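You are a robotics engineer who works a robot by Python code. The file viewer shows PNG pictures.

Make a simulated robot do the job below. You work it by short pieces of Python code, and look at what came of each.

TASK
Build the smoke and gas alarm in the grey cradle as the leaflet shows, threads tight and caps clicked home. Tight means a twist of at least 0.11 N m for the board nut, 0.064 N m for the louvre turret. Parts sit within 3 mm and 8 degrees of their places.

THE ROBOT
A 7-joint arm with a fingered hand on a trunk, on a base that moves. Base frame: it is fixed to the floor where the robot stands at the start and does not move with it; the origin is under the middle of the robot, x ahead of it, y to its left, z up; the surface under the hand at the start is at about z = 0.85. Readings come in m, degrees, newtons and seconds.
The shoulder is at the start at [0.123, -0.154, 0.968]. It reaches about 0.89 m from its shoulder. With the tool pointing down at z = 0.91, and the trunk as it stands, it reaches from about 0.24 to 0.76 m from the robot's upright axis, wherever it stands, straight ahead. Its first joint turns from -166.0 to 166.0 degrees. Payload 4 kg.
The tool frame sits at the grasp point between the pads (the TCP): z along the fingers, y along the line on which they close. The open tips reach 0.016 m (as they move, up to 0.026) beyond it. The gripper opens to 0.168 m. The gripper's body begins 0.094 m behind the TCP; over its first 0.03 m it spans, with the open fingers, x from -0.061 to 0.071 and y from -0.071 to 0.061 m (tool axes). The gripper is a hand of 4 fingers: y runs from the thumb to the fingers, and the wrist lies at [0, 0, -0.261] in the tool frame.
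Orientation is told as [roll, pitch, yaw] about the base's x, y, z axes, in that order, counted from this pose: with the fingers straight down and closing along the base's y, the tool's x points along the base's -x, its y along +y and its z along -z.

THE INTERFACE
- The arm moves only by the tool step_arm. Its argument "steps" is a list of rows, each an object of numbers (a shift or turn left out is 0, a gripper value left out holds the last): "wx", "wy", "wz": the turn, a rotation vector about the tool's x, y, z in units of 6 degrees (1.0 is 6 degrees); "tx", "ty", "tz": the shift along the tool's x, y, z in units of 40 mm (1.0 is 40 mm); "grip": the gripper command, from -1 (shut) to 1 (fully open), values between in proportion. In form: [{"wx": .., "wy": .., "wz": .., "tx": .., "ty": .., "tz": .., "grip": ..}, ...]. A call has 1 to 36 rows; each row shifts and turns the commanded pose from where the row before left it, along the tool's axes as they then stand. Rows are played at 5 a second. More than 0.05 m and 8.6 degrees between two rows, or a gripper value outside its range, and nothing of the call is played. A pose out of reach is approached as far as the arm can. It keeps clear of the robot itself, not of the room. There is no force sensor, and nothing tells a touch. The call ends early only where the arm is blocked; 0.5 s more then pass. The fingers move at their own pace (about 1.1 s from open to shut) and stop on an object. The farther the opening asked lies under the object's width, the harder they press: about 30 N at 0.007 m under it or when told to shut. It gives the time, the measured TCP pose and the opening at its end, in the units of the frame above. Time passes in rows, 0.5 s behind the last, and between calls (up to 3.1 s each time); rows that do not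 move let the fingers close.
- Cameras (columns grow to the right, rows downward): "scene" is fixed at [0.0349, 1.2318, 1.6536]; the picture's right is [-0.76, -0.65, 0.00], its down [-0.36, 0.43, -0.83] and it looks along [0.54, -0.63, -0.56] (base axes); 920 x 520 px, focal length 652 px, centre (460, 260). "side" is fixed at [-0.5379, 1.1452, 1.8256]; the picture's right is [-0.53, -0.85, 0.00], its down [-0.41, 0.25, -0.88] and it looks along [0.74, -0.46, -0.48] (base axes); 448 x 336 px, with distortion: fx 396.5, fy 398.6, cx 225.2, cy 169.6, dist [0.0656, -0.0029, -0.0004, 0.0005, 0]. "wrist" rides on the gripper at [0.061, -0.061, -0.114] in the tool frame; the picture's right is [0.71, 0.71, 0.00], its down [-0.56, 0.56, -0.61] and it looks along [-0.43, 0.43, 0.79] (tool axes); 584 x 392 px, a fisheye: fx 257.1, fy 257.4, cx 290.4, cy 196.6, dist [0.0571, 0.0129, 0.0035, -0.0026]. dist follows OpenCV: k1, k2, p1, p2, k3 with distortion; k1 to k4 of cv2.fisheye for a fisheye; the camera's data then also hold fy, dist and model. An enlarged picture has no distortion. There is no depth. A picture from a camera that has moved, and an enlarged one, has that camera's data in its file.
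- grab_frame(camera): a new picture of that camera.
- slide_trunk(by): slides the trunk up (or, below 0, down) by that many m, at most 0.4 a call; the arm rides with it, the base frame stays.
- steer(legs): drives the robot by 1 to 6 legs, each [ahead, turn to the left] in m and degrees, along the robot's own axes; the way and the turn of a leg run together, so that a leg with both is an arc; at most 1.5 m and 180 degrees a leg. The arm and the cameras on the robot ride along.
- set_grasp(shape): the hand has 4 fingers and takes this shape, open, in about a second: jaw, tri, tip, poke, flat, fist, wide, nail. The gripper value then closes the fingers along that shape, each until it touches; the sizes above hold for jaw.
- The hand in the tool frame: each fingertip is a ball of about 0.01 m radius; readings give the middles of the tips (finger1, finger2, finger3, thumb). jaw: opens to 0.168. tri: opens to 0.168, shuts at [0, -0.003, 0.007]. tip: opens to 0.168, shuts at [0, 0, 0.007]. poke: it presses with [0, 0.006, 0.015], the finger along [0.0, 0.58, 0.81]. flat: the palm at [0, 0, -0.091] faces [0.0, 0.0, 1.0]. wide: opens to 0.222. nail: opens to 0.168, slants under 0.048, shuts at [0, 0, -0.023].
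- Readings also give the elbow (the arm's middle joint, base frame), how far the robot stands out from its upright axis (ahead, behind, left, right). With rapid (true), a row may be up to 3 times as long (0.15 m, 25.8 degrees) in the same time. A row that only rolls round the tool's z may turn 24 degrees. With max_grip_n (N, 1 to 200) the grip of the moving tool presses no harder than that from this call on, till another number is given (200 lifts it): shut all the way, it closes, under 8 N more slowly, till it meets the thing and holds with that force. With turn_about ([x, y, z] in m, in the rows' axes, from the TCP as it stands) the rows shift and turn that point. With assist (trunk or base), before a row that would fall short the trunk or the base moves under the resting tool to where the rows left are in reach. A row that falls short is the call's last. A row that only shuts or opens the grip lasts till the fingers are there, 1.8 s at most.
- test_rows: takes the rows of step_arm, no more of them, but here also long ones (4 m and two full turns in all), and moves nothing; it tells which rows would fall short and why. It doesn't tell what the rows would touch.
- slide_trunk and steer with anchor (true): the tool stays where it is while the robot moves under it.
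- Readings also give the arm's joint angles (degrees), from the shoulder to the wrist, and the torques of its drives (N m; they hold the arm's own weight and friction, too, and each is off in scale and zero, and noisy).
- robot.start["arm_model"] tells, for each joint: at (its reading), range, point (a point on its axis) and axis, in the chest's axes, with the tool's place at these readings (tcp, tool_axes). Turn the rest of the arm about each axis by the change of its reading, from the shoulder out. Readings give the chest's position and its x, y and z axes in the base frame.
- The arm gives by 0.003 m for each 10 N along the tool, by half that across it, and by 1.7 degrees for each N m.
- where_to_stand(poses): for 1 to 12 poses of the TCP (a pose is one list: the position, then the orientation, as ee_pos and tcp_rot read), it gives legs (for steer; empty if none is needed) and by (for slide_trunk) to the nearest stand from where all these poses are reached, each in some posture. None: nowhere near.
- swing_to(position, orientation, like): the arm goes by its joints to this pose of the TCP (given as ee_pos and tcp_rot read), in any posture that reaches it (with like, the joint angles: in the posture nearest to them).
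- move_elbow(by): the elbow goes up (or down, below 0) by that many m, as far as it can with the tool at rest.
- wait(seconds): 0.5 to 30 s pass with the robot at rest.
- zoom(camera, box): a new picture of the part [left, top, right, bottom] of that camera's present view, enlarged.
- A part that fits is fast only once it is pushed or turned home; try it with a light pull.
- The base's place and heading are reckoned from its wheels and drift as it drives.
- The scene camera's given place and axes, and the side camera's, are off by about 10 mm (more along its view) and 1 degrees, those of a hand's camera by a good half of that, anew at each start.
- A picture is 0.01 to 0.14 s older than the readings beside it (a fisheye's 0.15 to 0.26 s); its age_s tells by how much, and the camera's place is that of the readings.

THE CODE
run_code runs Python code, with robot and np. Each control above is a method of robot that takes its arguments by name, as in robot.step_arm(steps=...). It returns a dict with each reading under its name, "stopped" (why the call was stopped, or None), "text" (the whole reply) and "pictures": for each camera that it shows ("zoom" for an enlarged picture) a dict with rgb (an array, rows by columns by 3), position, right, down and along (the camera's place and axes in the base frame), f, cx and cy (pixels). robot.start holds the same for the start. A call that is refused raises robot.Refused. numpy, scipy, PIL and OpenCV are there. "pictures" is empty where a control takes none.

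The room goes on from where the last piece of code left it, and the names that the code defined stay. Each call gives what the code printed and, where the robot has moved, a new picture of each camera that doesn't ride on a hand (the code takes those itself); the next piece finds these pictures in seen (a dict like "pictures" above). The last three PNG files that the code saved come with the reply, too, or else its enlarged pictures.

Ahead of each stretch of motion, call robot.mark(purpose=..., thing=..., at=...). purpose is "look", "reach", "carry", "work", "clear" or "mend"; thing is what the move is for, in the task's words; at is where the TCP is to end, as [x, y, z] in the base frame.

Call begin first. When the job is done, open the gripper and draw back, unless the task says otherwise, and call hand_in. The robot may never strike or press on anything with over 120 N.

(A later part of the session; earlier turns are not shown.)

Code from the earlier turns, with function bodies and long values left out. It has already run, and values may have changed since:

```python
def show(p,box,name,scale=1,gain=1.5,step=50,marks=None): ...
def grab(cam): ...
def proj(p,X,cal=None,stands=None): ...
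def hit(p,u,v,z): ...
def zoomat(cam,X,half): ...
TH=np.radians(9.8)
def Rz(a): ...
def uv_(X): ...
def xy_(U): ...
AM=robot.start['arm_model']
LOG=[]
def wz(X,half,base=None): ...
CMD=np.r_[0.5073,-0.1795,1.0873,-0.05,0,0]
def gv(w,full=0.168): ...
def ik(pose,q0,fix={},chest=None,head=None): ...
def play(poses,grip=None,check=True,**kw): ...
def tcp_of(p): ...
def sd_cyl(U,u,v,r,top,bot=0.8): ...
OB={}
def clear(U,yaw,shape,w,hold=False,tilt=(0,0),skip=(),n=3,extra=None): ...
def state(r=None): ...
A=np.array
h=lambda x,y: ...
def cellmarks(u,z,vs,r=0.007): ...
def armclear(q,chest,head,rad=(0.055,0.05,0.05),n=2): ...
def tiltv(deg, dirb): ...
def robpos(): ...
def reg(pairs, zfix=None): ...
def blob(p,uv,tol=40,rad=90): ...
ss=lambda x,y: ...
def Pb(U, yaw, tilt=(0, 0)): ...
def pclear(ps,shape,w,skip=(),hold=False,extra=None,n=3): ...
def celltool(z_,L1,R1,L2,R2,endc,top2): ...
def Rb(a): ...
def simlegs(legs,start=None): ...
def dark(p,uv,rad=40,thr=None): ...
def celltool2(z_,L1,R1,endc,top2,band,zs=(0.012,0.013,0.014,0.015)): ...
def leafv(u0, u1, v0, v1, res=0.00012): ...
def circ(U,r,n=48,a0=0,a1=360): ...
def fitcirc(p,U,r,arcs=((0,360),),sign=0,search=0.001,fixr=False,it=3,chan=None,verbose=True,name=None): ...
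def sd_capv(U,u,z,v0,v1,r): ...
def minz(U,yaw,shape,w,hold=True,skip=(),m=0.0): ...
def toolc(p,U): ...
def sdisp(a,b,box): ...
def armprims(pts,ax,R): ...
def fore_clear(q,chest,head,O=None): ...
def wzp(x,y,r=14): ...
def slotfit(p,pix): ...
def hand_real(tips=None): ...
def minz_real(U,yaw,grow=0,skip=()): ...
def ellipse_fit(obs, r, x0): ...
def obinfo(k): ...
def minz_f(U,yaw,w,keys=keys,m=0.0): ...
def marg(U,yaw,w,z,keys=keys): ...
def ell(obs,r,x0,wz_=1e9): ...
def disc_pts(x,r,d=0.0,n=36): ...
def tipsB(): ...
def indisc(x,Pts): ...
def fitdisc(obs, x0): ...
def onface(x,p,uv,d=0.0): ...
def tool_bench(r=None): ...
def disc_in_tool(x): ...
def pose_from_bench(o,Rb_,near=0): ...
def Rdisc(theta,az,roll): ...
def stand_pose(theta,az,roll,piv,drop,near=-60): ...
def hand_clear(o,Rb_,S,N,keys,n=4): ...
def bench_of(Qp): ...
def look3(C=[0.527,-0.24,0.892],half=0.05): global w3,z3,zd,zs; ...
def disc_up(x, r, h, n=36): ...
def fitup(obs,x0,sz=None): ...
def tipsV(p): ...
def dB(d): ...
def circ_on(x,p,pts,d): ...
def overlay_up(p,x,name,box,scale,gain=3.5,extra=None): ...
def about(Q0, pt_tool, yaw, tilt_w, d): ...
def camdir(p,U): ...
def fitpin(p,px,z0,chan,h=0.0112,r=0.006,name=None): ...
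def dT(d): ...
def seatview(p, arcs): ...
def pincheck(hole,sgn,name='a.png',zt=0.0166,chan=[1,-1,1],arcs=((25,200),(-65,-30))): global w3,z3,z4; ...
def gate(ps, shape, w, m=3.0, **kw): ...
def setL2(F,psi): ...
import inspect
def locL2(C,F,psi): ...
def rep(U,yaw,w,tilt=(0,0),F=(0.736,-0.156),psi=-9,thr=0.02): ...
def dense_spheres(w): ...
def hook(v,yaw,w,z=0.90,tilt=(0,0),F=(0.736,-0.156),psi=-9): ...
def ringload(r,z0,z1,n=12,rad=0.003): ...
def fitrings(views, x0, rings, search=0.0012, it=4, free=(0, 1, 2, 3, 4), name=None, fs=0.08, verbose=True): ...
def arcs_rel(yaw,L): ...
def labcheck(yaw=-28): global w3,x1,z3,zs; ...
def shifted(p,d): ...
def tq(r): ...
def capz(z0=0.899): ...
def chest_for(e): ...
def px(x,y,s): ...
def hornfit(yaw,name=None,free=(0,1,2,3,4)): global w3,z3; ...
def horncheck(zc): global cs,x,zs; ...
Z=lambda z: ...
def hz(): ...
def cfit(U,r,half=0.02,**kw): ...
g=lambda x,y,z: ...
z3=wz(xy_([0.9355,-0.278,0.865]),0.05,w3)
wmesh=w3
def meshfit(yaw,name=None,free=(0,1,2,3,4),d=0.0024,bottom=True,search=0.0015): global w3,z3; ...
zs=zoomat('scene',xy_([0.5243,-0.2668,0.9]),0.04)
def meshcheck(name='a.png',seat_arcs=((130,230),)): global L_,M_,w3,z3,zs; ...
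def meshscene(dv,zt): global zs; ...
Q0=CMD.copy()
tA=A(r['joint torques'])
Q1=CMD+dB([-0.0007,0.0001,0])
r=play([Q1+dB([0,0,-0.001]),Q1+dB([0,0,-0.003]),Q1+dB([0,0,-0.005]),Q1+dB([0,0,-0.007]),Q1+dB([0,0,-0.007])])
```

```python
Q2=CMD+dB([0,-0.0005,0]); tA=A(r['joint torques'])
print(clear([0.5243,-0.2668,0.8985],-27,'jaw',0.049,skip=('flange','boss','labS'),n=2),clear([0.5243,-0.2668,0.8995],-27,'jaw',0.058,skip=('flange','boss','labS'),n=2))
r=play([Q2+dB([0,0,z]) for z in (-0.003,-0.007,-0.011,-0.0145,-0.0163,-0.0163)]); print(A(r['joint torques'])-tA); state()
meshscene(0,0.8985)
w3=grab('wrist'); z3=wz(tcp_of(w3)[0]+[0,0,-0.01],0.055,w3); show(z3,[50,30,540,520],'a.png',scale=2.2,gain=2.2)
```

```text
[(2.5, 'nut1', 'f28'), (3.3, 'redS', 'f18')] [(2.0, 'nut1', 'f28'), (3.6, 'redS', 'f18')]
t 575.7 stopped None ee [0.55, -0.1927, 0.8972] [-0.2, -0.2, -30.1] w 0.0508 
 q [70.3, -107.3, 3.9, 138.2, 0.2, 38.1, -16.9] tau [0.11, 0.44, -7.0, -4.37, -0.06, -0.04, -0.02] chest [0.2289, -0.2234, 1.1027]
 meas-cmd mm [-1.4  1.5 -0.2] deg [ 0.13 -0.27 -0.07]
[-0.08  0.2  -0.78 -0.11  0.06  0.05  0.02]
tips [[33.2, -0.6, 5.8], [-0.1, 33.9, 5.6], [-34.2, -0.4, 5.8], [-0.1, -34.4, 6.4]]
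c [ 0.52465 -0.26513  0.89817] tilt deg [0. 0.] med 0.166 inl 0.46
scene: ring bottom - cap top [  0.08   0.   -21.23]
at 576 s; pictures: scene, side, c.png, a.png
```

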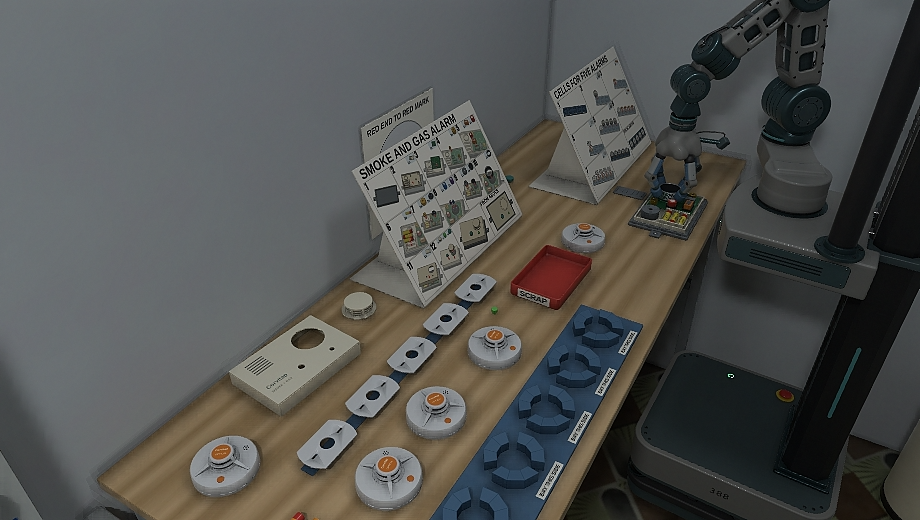

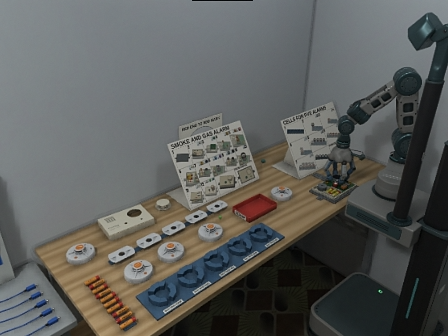

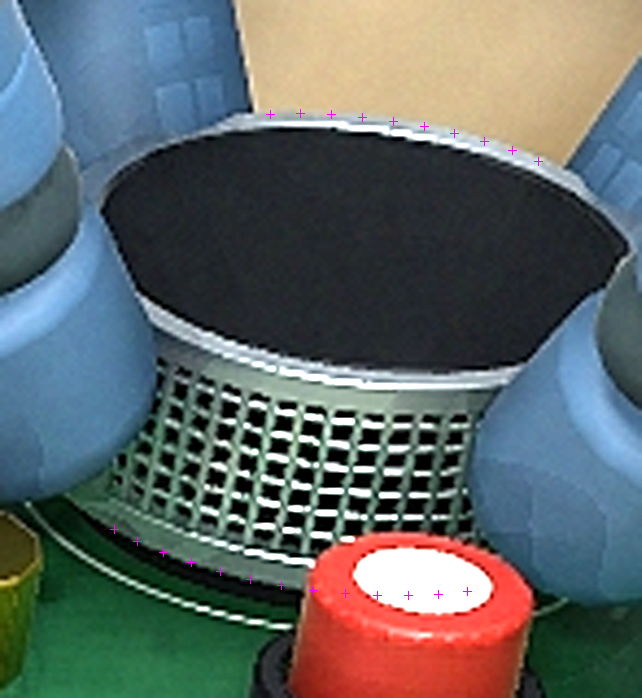

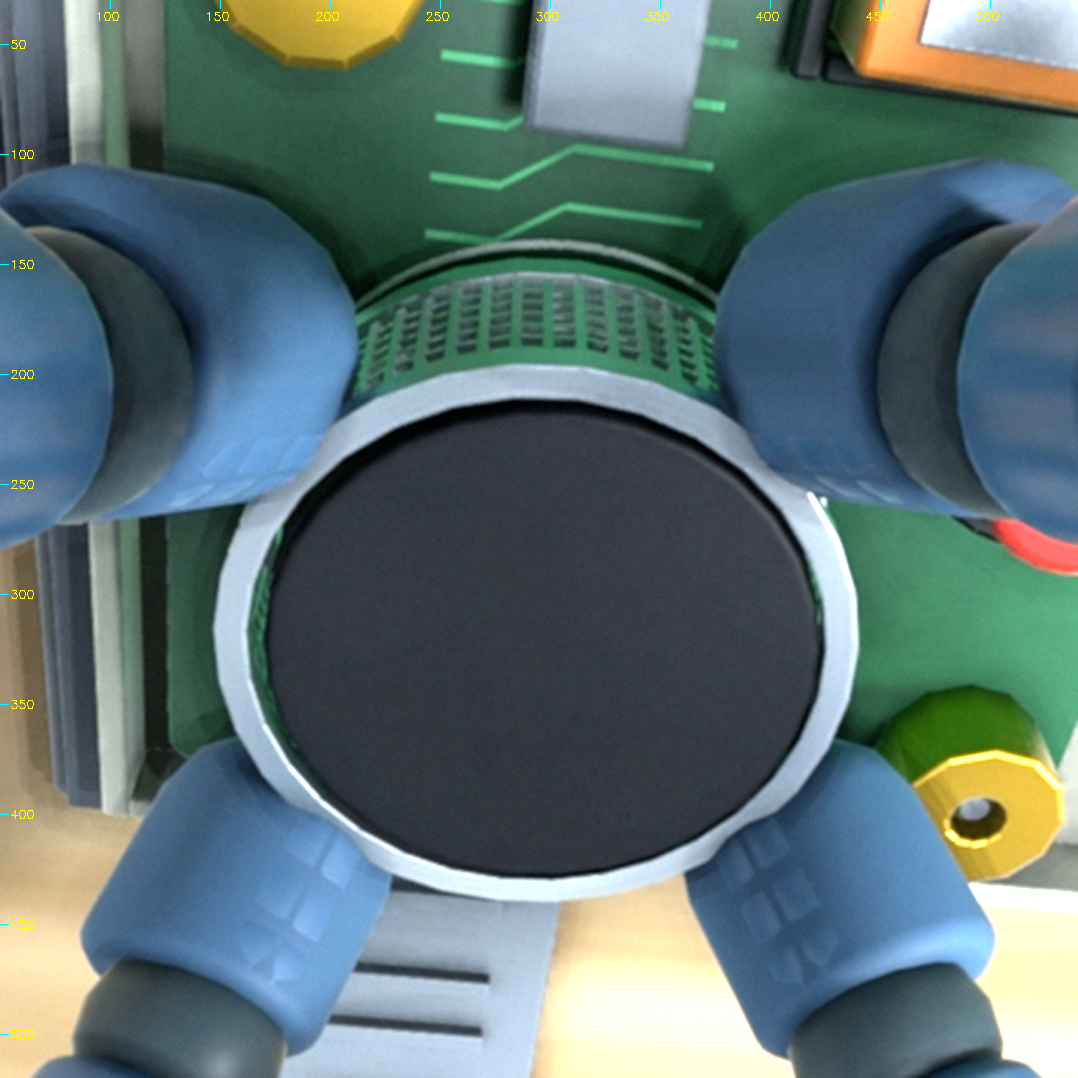

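```python
Q3=CMD+dB([0,0.0005,0.001])
r=play([Q3,Q3,Q3],grip=[gv(0.060)]*3); state()
meshscene(0,0.895); show(zs,[330,170,610,370],'b.png',scale=4.5,gain=2.4)
w3=grab('wrist'); z3=wz(tcp_of(w3)[0]+[0,0,-0.01],0.055,w3); show(z3,[50,30,540,520],'a.png',scale=2.2,gain=2.2)
```

```text
t 576.7 stopped None ee [0.55, -0.1935, 0.8987] [-0.2, -0.2, -30.2] w 0.0595 
 q [70.3, -107.3, 3.7, 138.2, 0.2, 38.3, -16.9] tau [0.35, -0.09, -6.84, -4.19, -0.04, -0.01, 0.0] chest [0.2287, -0.2234, 1.1027]
 meas-cmd mm [-1.3  0.2  0.3] deg [ 0.03 -0.27 -0.07]
tips [[39.1, 0.8, 5.7], [0.3, 38.7, 5.9], [-39.1, 0.0, 6.3], [0.0, -39.2, 6.7]]
c [ 0.52283 -0.26513  0.89689] tilt deg [0. 0.] med 0.391 inl 0.23
scene: ring bottom - cap top [ -1.74   0.   -22.51]
at 577 s; pictures: scene, side, c.png, b.png, a.png
```

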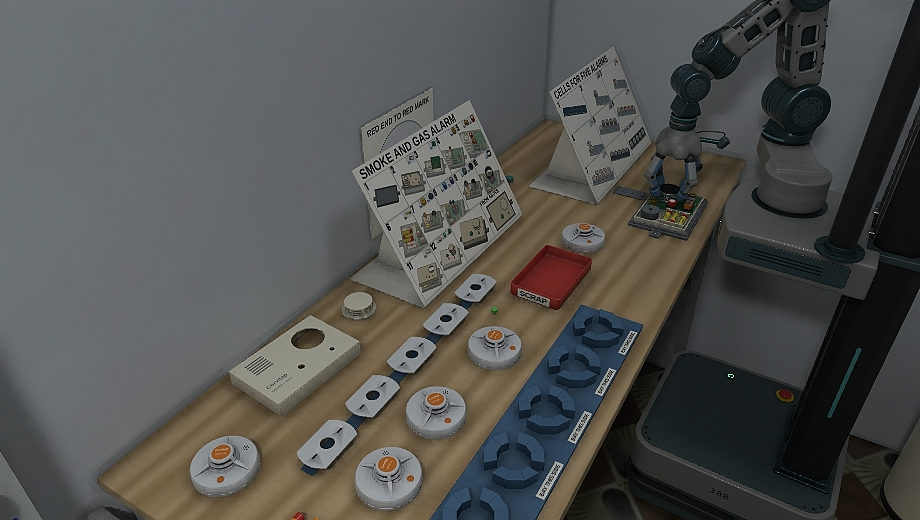

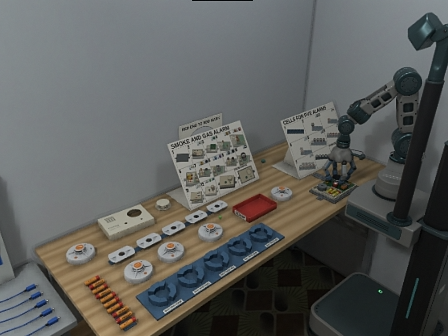

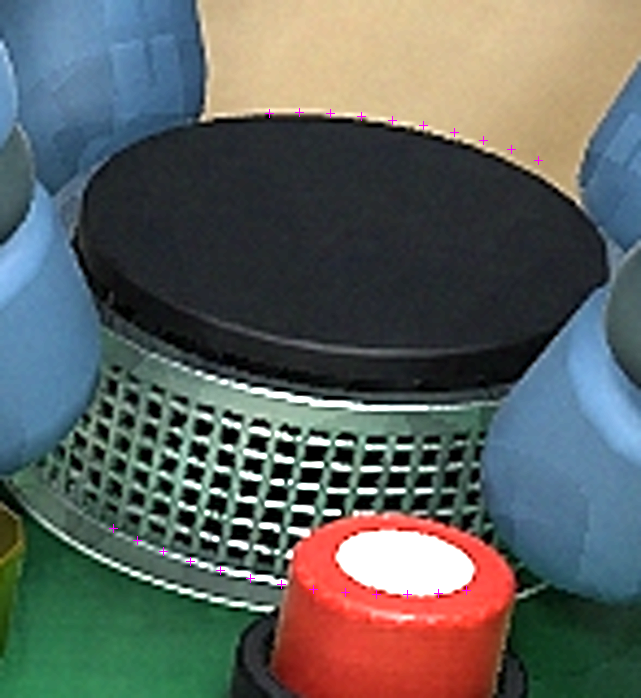

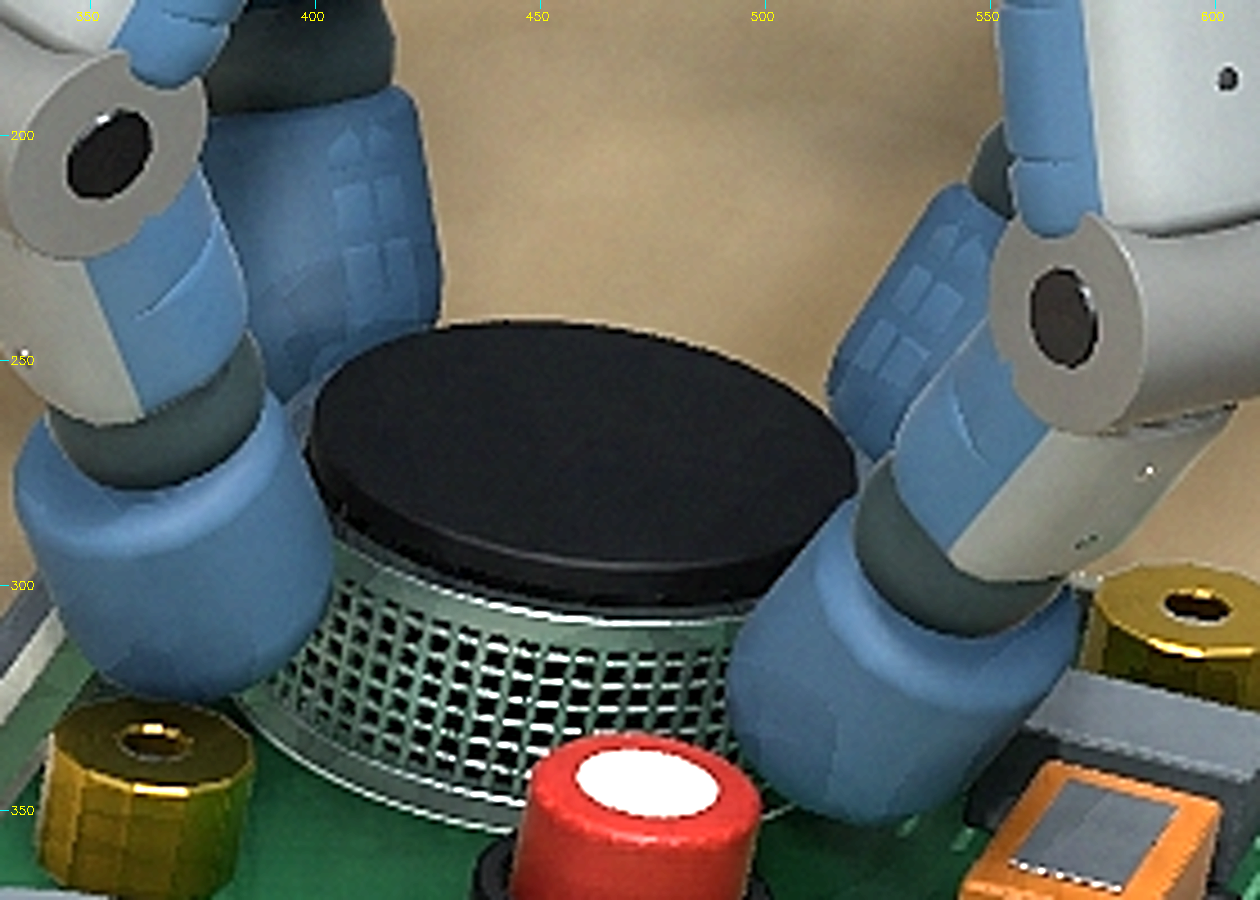

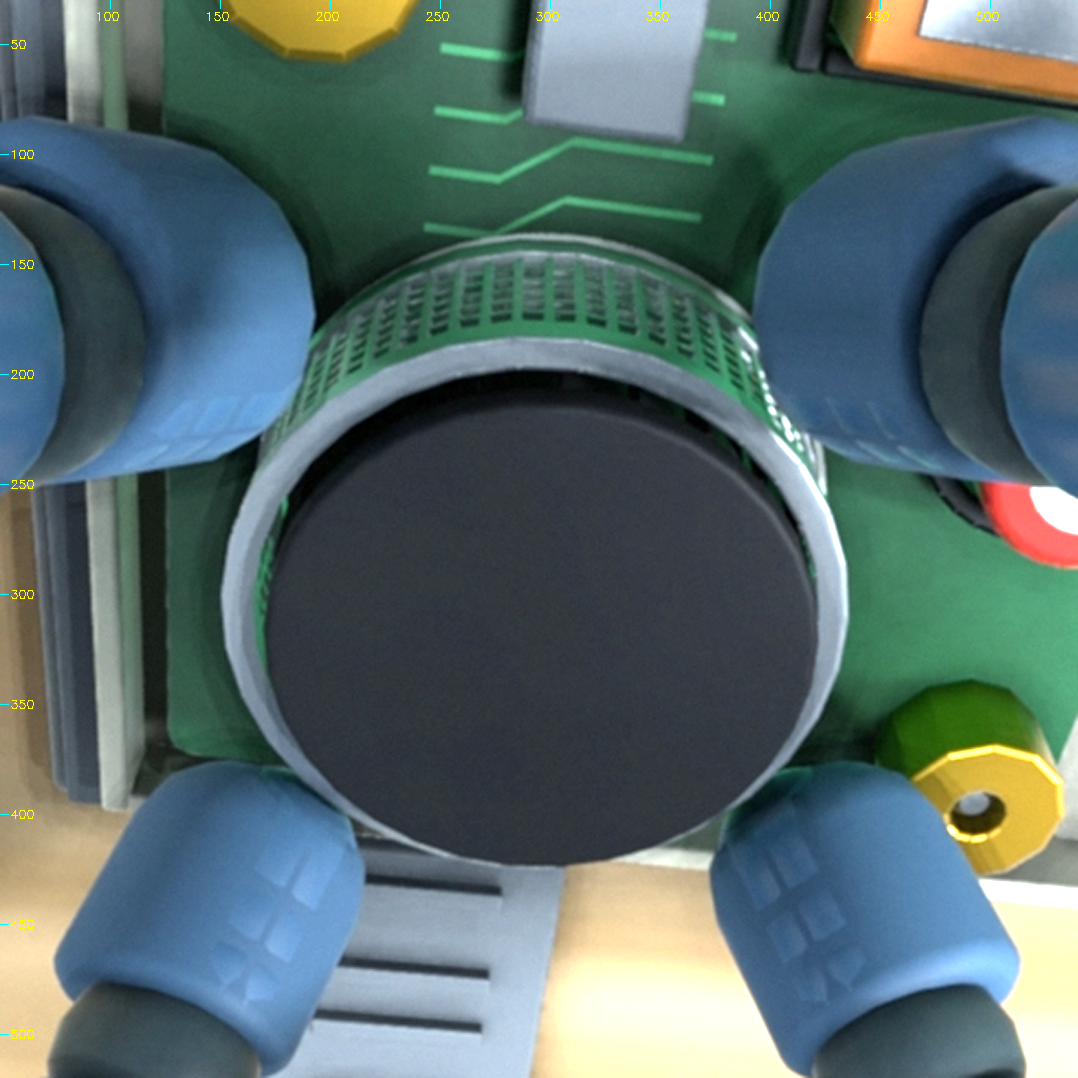

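```python
yaw=-27
L_=fitrings([z3],np.r_[0.5235,-0.2665,0.8978,0,0],[[(0,0.02380,arcs_rel(yaw,[(100,260)]),1),(-0.0255,0.02787,arcs_rel(yaw,[(-35,35)]),-1)]],search=0.0012,free=(0,1,2))
M_=fitrings([z3],np.r_[L_[:2],L_[2]-0.0035,0,0],[[(0,0.0273,arcs_rel(yaw,[(-30,30),(60,115),(-115,-60)]),-1,(0,0,1)),(0,0.02475,arcs_rel(yaw,[(-60,60)]),1,(0,0,1))]],search=0.001,free=(0,1,2),name='a.png')
print('wrist ring top - cap top',((M_-L_)[:3]*1000).round(2))
zs=zoomat('scene',xy_([0.5243,-0.2668,0.885]),0.03); b=A([0.52457,-0.26513,0.8723]); d=(M_-L_)[:3]*[1,1,0]
T=np.radians(np.arange(30,150,6)); ring=lambda z,r:proj(zs,(b+d+np.c_[r*np.cos(T),r*np.sin(T),z+0*T])@Rz(TH).T)
show(zs,[385,245,515,330],'b.png',scale=10,gain=2.4,marks=np.vstack([ring(0,0.0273),ring(0.0216,0.0273),ring(0.0255,0.0236)]))
```

```text
c [ 0.52307 -0.26639  0.89889] tilt deg [0. 0.] med 0.244 inl 0.34
c [ 0.52333 -0.26725  0.89849] tilt deg [0. 0.] med 0.146 inl 0.51
wrist ring top - cap top [ 0.25 -0.86 -0.4 ]
at 577 s; pictures: a.png, b.png
```

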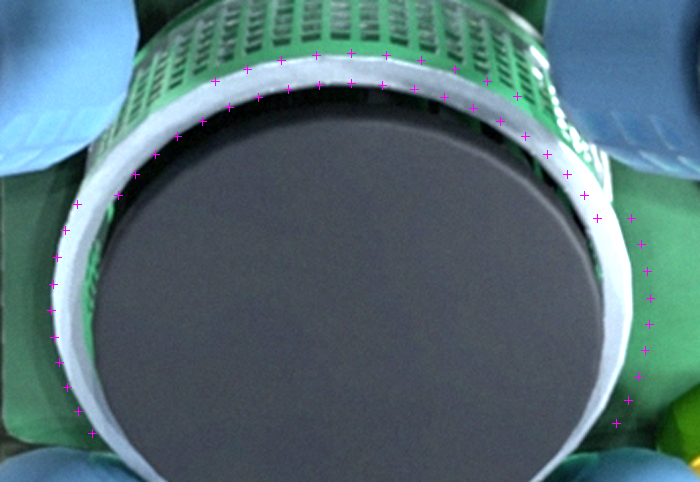

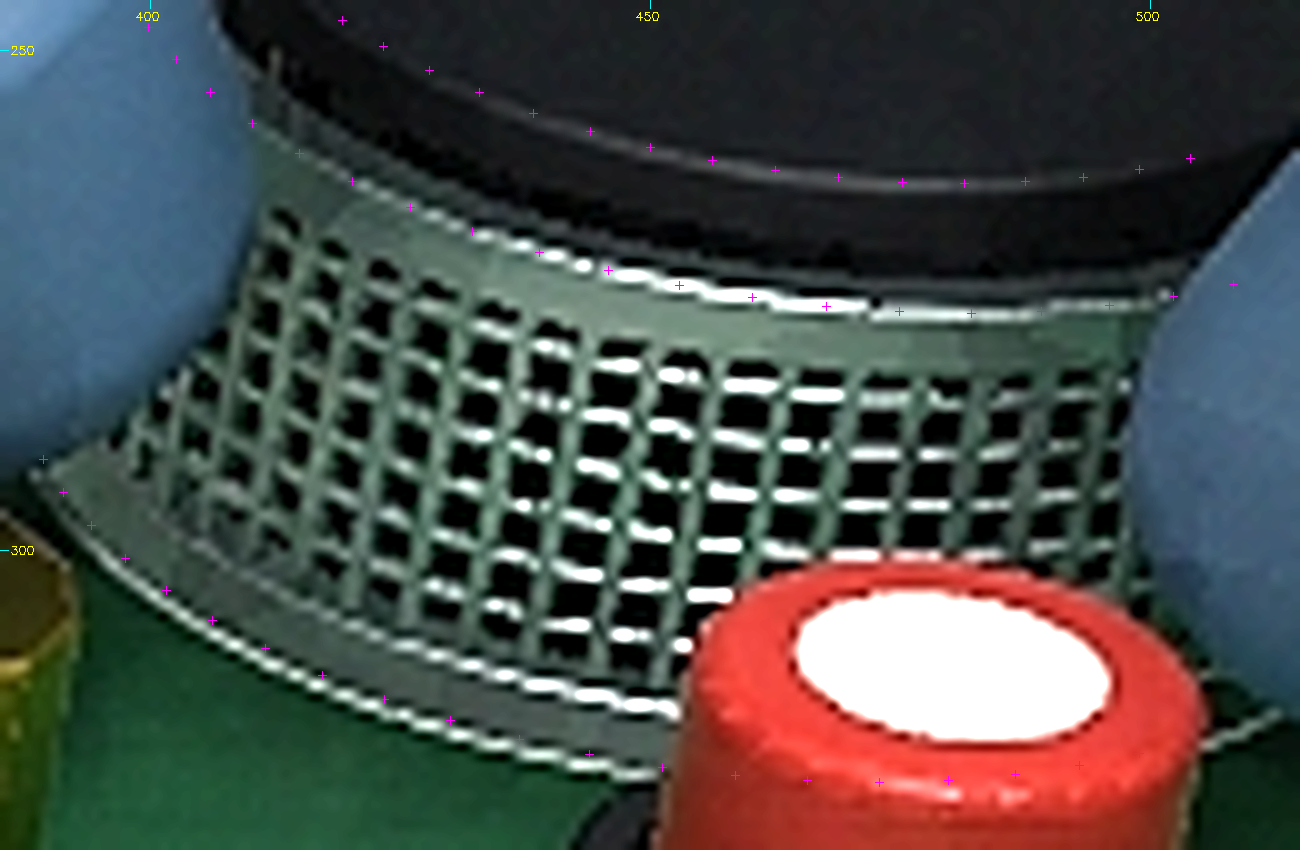

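```python
robot.mark(purpose='clear',thing='mesh ring',at=xy_([0.5243,-0.2668,0.955]).tolist())
Q=CMD.copy(); r=play([Q+dB([0,0,z]) for z in (0.004,0.014,0.03,0.047,0.057)])
OB['meshS']=lambda U: sd_cyl(U,0.5243,-0.2668,0.0274,0.894)
w3=grab('wrist'); z4=wz(xy_([0.515,-0.235,0.88]),0.1,w3); show(z4,[0,0,2000,2000],'b.png',scale=1.9,gain=1.5); wfull=w3
zs=zoomat('scene',xy_([0.51,-0.222,0.875]),0.06); show(zs,[200,50,720,470],'c.png',scale=2.6,gain=1.9); zsfull=zs
zc=zoomat('scene',xy_([0.92,0.635,0.87]),0.10); show(zc,[150,30,800,520],'a.png',scale=2.2,gain=1.4,step=25)
print([(l['time_s'],l['shape'],l['grip_width']) for i,l in enumerate(LOG) if i<45 and (i==0 or l['shape']!=LOG[i-1]['shape'] or abs(l['grip_width']-LOG[i-1]['grip_width'])>0.002)])
for l in LOG[:25]: print(l['time_s'],l['shape'],l['grip_width'],np.round(A(l['fingertips'])*1000).astype(int).tolist())
```

```text
t 578.1 stopped None ee [0.5501, -0.1925, 0.9553] [-0.1, -0.2, -30.1] w 0.0599 
 q [70.0, -107.1, -5.4, 134.2, 0.2, 51.4, -16.8] tau [0.24, 0.56, -5.57, -5.46, -0.13, 0.05, -0.04] chest [0.2286, -0.2235, 1.1027]
 meas-cmd mm [-1.2  1.2 -0.1] deg [ 0.13 -0.19 -0.12]
[(1.4, 'jaw', 0.1676), (2.2, 'wide', 0.2211), (4.0, 'wide', 0.1175), (5.9, 'wide', 0.2007), (8.5, 'tip', 0.1674), (9.8, 'tip', 0.1409), (11.6, 'tip', 0.1134), (23.8, 'tip', 0.1338), (25.3, 'tip', 0.0615), (27.9, 'tip', 0.0351), (31.7, 'tip', 0.017), (32.5, 'tip', 0.0316), (34.8, 'tip', 0.019), (46.0, 'tip', 0.0309), (54.1, 'tip', 0.0147), (64.8, 'tip', 0.0228), (65.7, 'jaw', 0.1681), (67.9, 'jaw', 0.1057), (71.7, 'jaw', 0.0001), (81.4, 'jaw', 0.0253), (86.4, 'jaw', 0.0002), (89.0, 'jaw', 0.0302), (92.4, 'jaw', 0.0001)]
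1.4 jaw 0.1676 [[93, 0, 7], [0, 93, 7], [-93, 0, 6], [0, -92, 7]]
2.2 wide 0.2211 [[120, 0, -12], [0, 118, -11], [-121, 0, -11], [0, -121, -11]]
4.0 wide 0.1175 [[63, 0, 8], [0, 62, 8], [-63, 0, 8], [0, -66, 8]]
5.9 wide 0.2007 [[108, 1, -4], [1, 110, -2], [-109, 0, -4], [0, -110, -4]]
7.6 wide 0.2007 [[108, 1, -4], [1, 110, -2], [-109, 0, -4], [0, -110, -4]]
8.5 tip 0.1674 [[123, 0, -12], [0, 94, 6], [-124, 0, -12], [1, -93, 7]]
9.8 tip 0.1409 [[124, 0, -11], [0, 81, 6], [-125, 0, -13], [0, -81, 7]]
11.6 tip 0.1134 [[112, 0, -3], [0, 68, 7], [-112, 0, -3], [0, -65, 6]]
15.8 tip 0.1134 [[100, 0, 4], [0, 68, 7], [-98, 0, 5], [0, -65, 6]]
19.3 tip 0.1134 [[100, 0, 4], [0, 68, 7], [-98, 0, 5], [0, -65, 6]]
20.6 tip 0.1132 [[100, 0, 4], [0, 68, 7], [-98, 0, 5], [0, -65, 6]]
21.8 tip 0.1132 [[100, 0, 4], [0, 68, 7], [-98, 0, 5], [0, -65, 6]]
22.1 tip 0.1131 [[100, 0, 4], [0, 68, 7], [-98, 0, 5], [0, -65, 6]]
23.8 tip 0.1338 [[123, 0, -12], [0, 76, 7], [-123, 0, -12], [0, -77, 8]]
25.3 tip 0.0615 [[124, 0, -13], [0, 42, 7], [-124, 0, -12], [0, -39, 7]]
27.9 tip 0.0351 [[125, 0, -13], [0, 26, 7], [-124, 0, -12], [0, -27, 7]]
29.4 tip 0.0337 [[125, 0, -13], [0, 26, 7], [-124, 0, -12], [0, -26, 7]]
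31.7 tip 0.017 [[120, -1, -9], [0, 12, 5], [-116, -1, -6], [1, -16, 6]]
32.5 tip 0.0316 [[124, 0, -13], [0, 25, 7], [-124, 0, -13], [0, -26, 8]]
33.8 tip 0.0328 [[124, 0, -13], [0, 25, 7], [-124, 0, -13], [0, -26, 8]]
34.8 tip 0.019 [[124, 0, -13], [0, 17, 8], [-124, 0, -13], [0, -24, 8]]
36.5 tip 0.0206 [[110, 0, 0], [0, 17, 6], [-99, 0, 5], [0, -21, 6]]
38.4 tip 0.0201 [[110, 0, 0], [0, 17, 6], [-98, -1, 6], [0, -21, 6]]
41.6 tip 0.0201 [[110, 0, 0], [0, 17, 6], [-98, -1, 6], [0, -21, 6]]
43.0 tip 0.0204 [[110, 0, 0], [0, 16, 6], [-98, -1, 6], [0, -21, 6]]
at 578 s; pictures: scene, side, b.png, c.png, a.png
```

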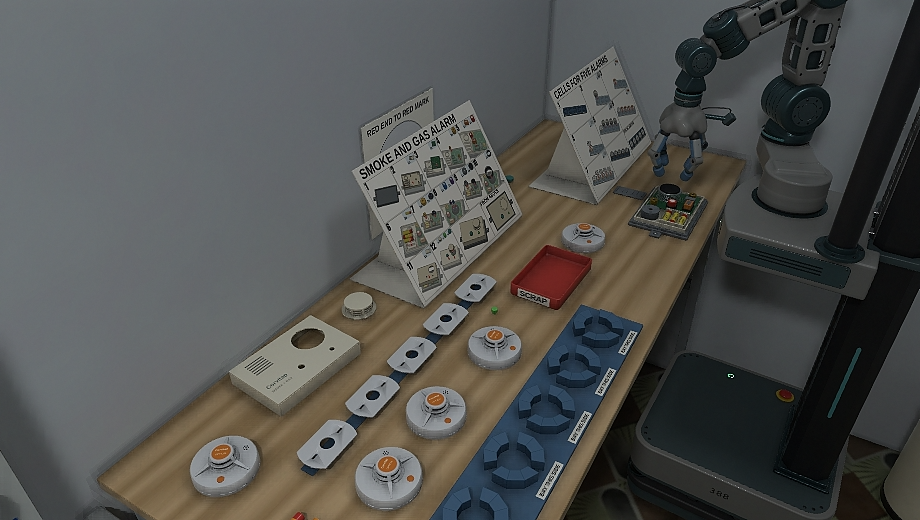

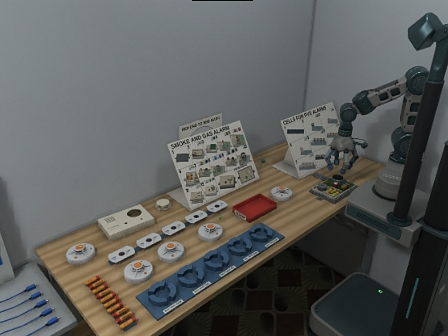

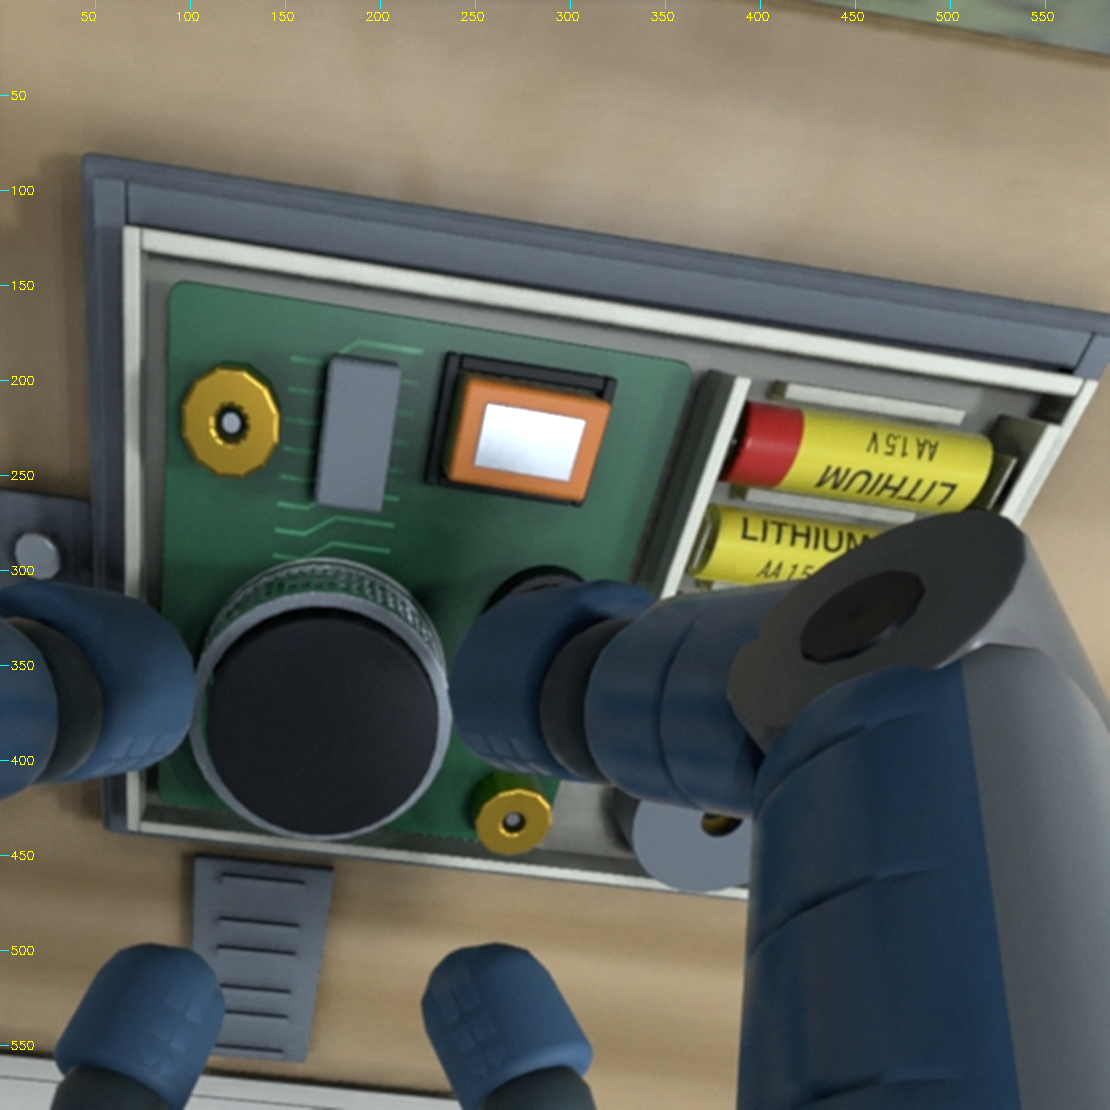

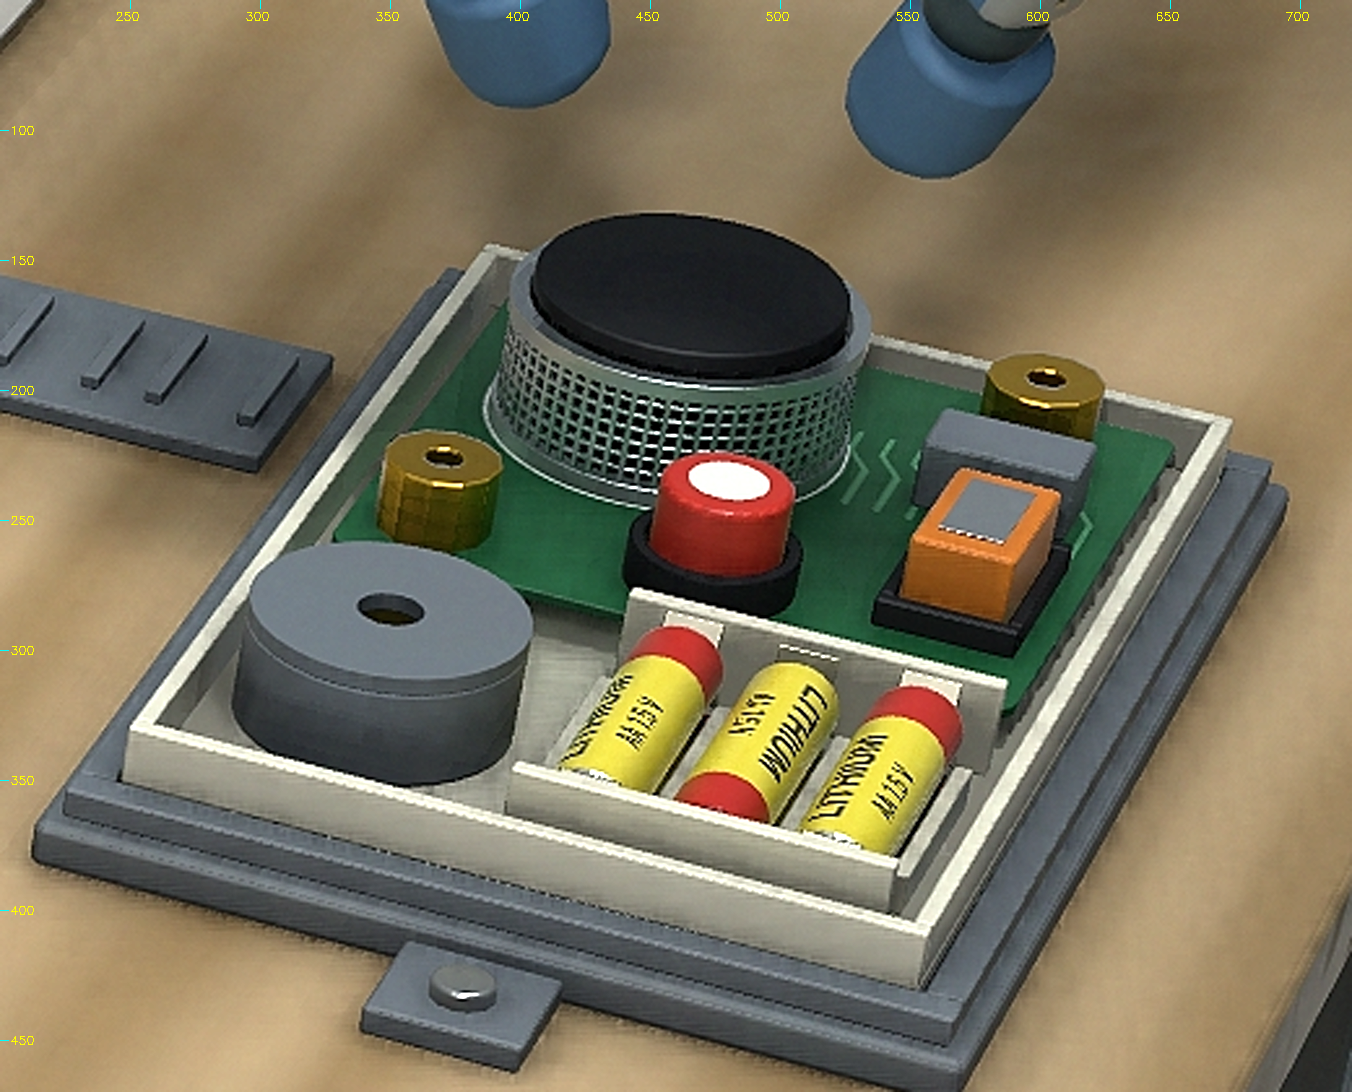

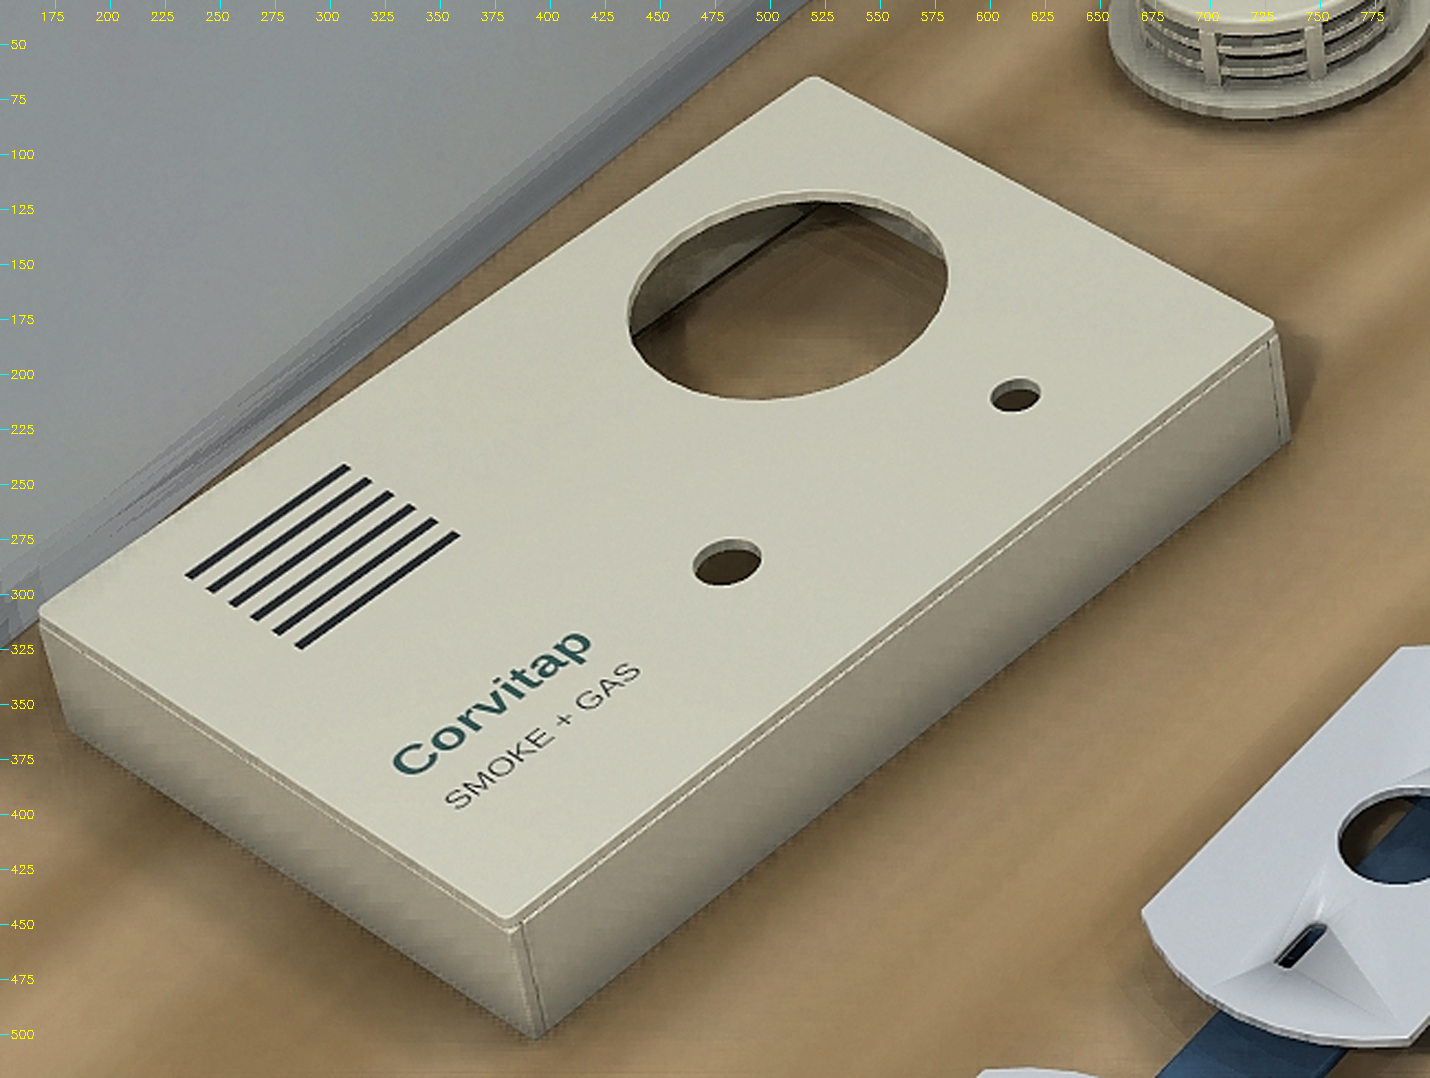

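```python
P2=lambda x,y: A([150+(x+.5)/2.2-.5,30+(y+.5)/2.2-.5])
bot=[uv_(hit(zc,*P2(*q),0.8515)) for q in ((71,731),(538,1041),(1291,441))]; print('bottom',A(bot).round(4))
for z in (0.879,0.880,0.881):
    top=A([uv_(hit(zc,*P2(*q),z)) for q in ((37,609),(509,921),(1278,322),(815,73))]); print(z,top[:,:2].round(4).tolist(),[round(np.linalg.norm(top[i]-top[i-1])*1000,1) for i in range(4)])
for q,r_ in (((788,295),0.03),((727,562),0.006),((1015,395),0.0045)):
    fitcirc(zc,uv_(hit(zc,*P2(*q),0.880)),r_,sign=1,search=0.002)
zt=zoomat('scene',xy_([0.928,0.448,0.868]),0.02); show(zt,[260,60,660,460],'a.png',scale=3,gain=1.4,step=25)
zt2=zoomat('side',xy_([0.928,0.448,0.868]),0.02); show(zt2,[0,0,448,336],'b.png',scale=3,gain=1.6)
for q in ((355,30),(400,190),(455,420),(505,575)): print('wall foot',uv_(hit(wmesh,*px(*q,2.4),0.8515)).round(4))
zwl=wz(xy_([1.02,-0.34,0.86]),0.05,wmesh) if False else None
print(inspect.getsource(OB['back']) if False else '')
```

```text
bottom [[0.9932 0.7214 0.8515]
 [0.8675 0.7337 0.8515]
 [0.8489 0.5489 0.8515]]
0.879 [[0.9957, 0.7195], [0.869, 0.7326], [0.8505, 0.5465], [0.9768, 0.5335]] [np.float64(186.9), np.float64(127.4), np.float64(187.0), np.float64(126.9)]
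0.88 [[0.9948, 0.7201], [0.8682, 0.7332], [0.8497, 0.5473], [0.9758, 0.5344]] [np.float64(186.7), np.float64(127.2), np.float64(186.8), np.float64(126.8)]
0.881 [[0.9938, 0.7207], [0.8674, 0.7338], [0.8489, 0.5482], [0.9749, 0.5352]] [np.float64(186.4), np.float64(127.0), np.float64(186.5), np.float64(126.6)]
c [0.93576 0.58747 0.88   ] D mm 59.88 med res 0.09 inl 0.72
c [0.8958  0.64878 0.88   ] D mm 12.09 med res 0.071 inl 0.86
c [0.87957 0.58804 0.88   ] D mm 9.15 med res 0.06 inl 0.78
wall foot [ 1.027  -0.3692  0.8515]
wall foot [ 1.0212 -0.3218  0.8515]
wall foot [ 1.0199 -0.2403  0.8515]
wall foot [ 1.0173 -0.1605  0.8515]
at 578 s; pictures: a.png, b.png
```

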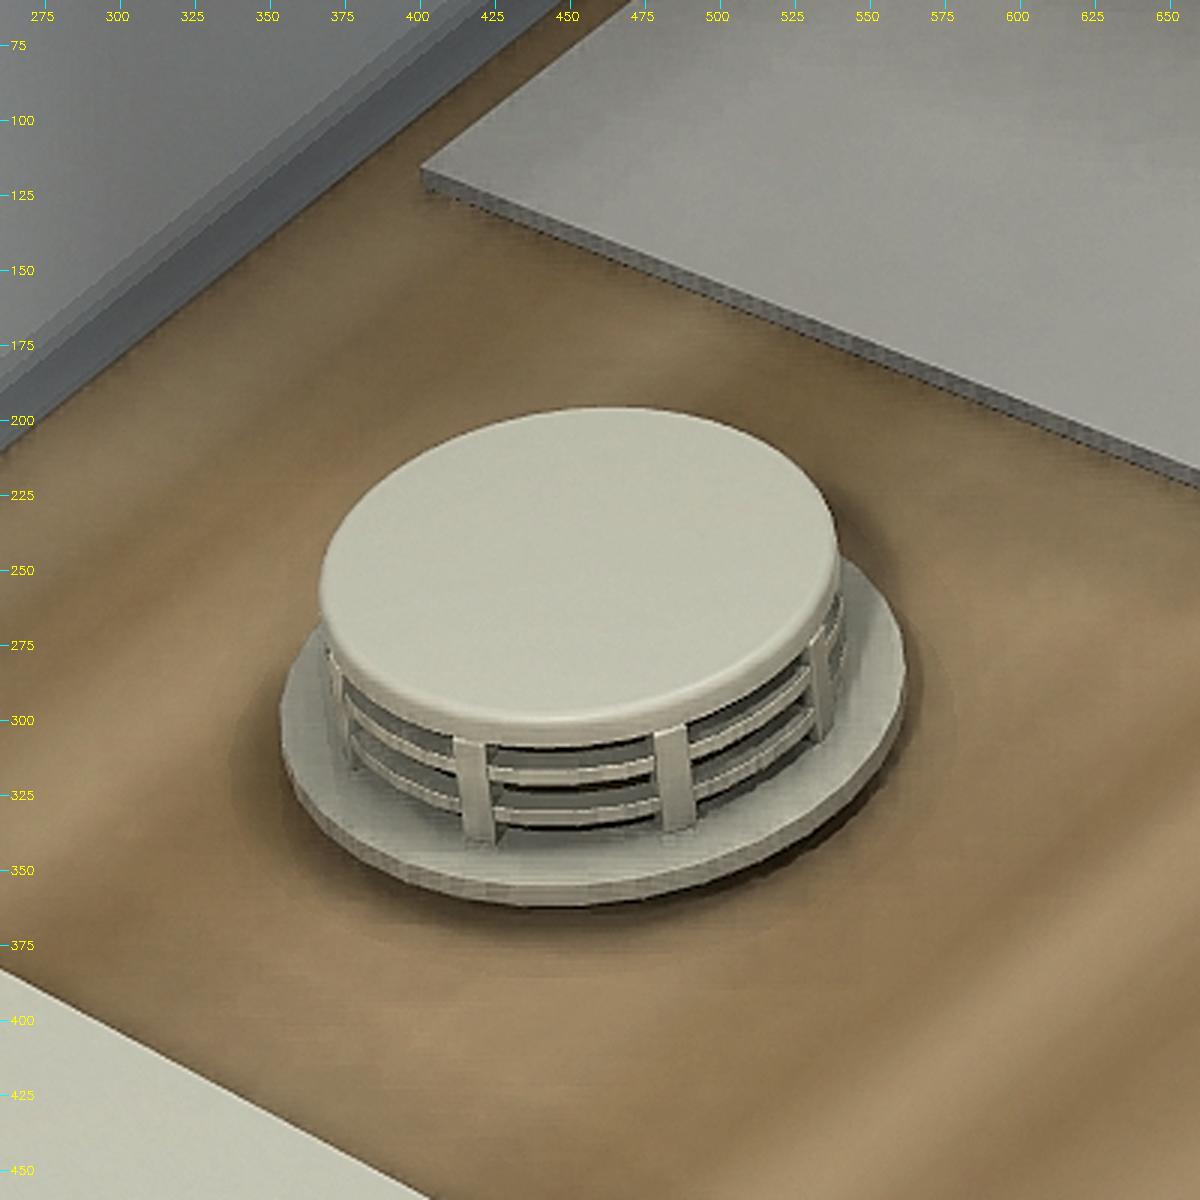

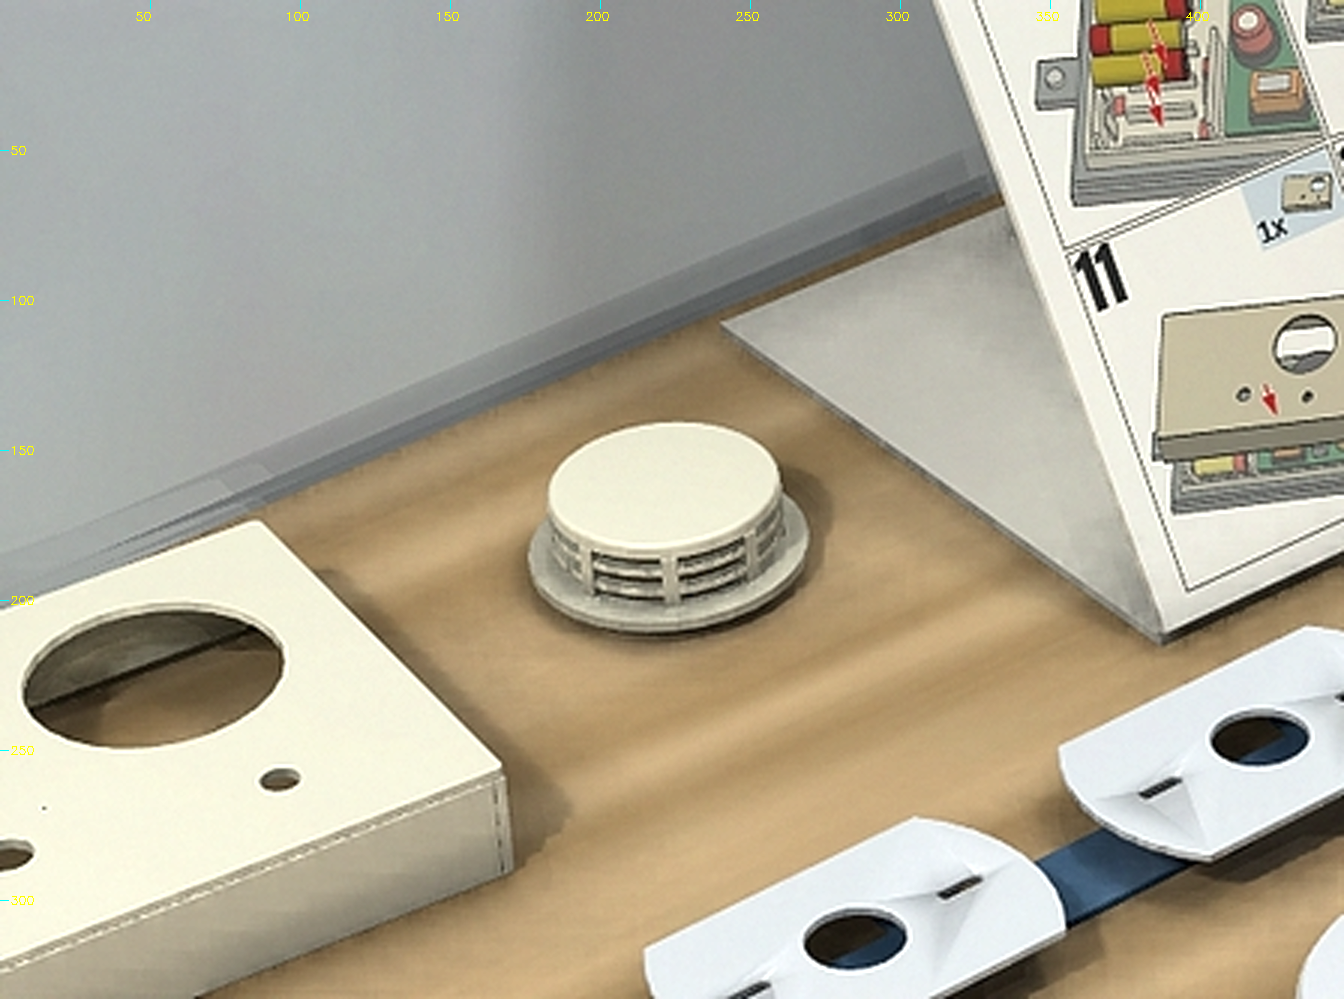

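```python
CC=A([0.9212,0.6346]); CYAW=-5.75
for z in (0.88,0.93,0.98):
    out=[]
    for R_ in (0.68,0.70,0.71,0.72,0.73,0.74):
        qq,err=ik(Pb([0.2643+R_,-0.2615,z],0),[0,0,60,40,0,70,-60],{4:0,0:0}); out.append((R_,int(qq[3]),round(err,1)))
    print(z,out)
for hd_ in (0,):
  for v in (0.36,0.38,0.40):
    J=A([0.264,v]); print(v,[round(np.linalg.norm(A(X)-J),3) for X in (CC,[0.5075,-0.222],[0.925,0.451],[0.5243,-0.2668],[0.693,0.323],[0.47,-0.272])])
print(AM['range'])
```

```text
0.88 [(0.68, 56, np.float64(0.0)), (0.7, 42, np.float64(0.0)), (0.71, 31, np.float64(0.0)), (0.72, 14, np.float64(2.3)), (0.73, 14, np.float64(7.7)), (0.74, 14, np.float64(13.1))]
0.93 [(0.68, 52, np.float64(0.0)), (0.7, 36, np.float64(0.0)), (0.71, 17, np.float64(0.0)), (0.72, 14, np.float64(5.3)), (0.73, 14, np.float64(10.6)), (0.74, 14, np.float64(16.0))]
0.98 [(0.68, 45, np.float64(0.0)), (0.7, 14, np.float64(0.2)), (0.71, 14, np.float64(5.4)), (0.72, 14, np.float64(10.6)), (0.73, 14, np.float64(15.8)), (0.74, 14, np.float64(21.0))]
0.36 [np.float64(0.712), np.float64(0.631), np.float64(0.667), np.float64(0.679), np.float64(0.431), np.float64(0.665)]
0.38 [np.float64(0.705), np.float64(0.649), np.float64(0.665), np.float64(0.697), np.float64(0.433), np.float64(0.684)]
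0.4 [np.float64(0.698), np.float64(0.668), np.float64(0.663), np.float64(0.716), np.float64(0.436), np.float64(0.703)]
[[-164.0, 164.0], [-135.0, 135.0], [-84.0, 118.0], [2.0, 147.0], [-84.0, 84.0], [-115.0, 115.0], [-172.0, 172.0]]
at 578 s; pictures: none, as the robot has not moved
```

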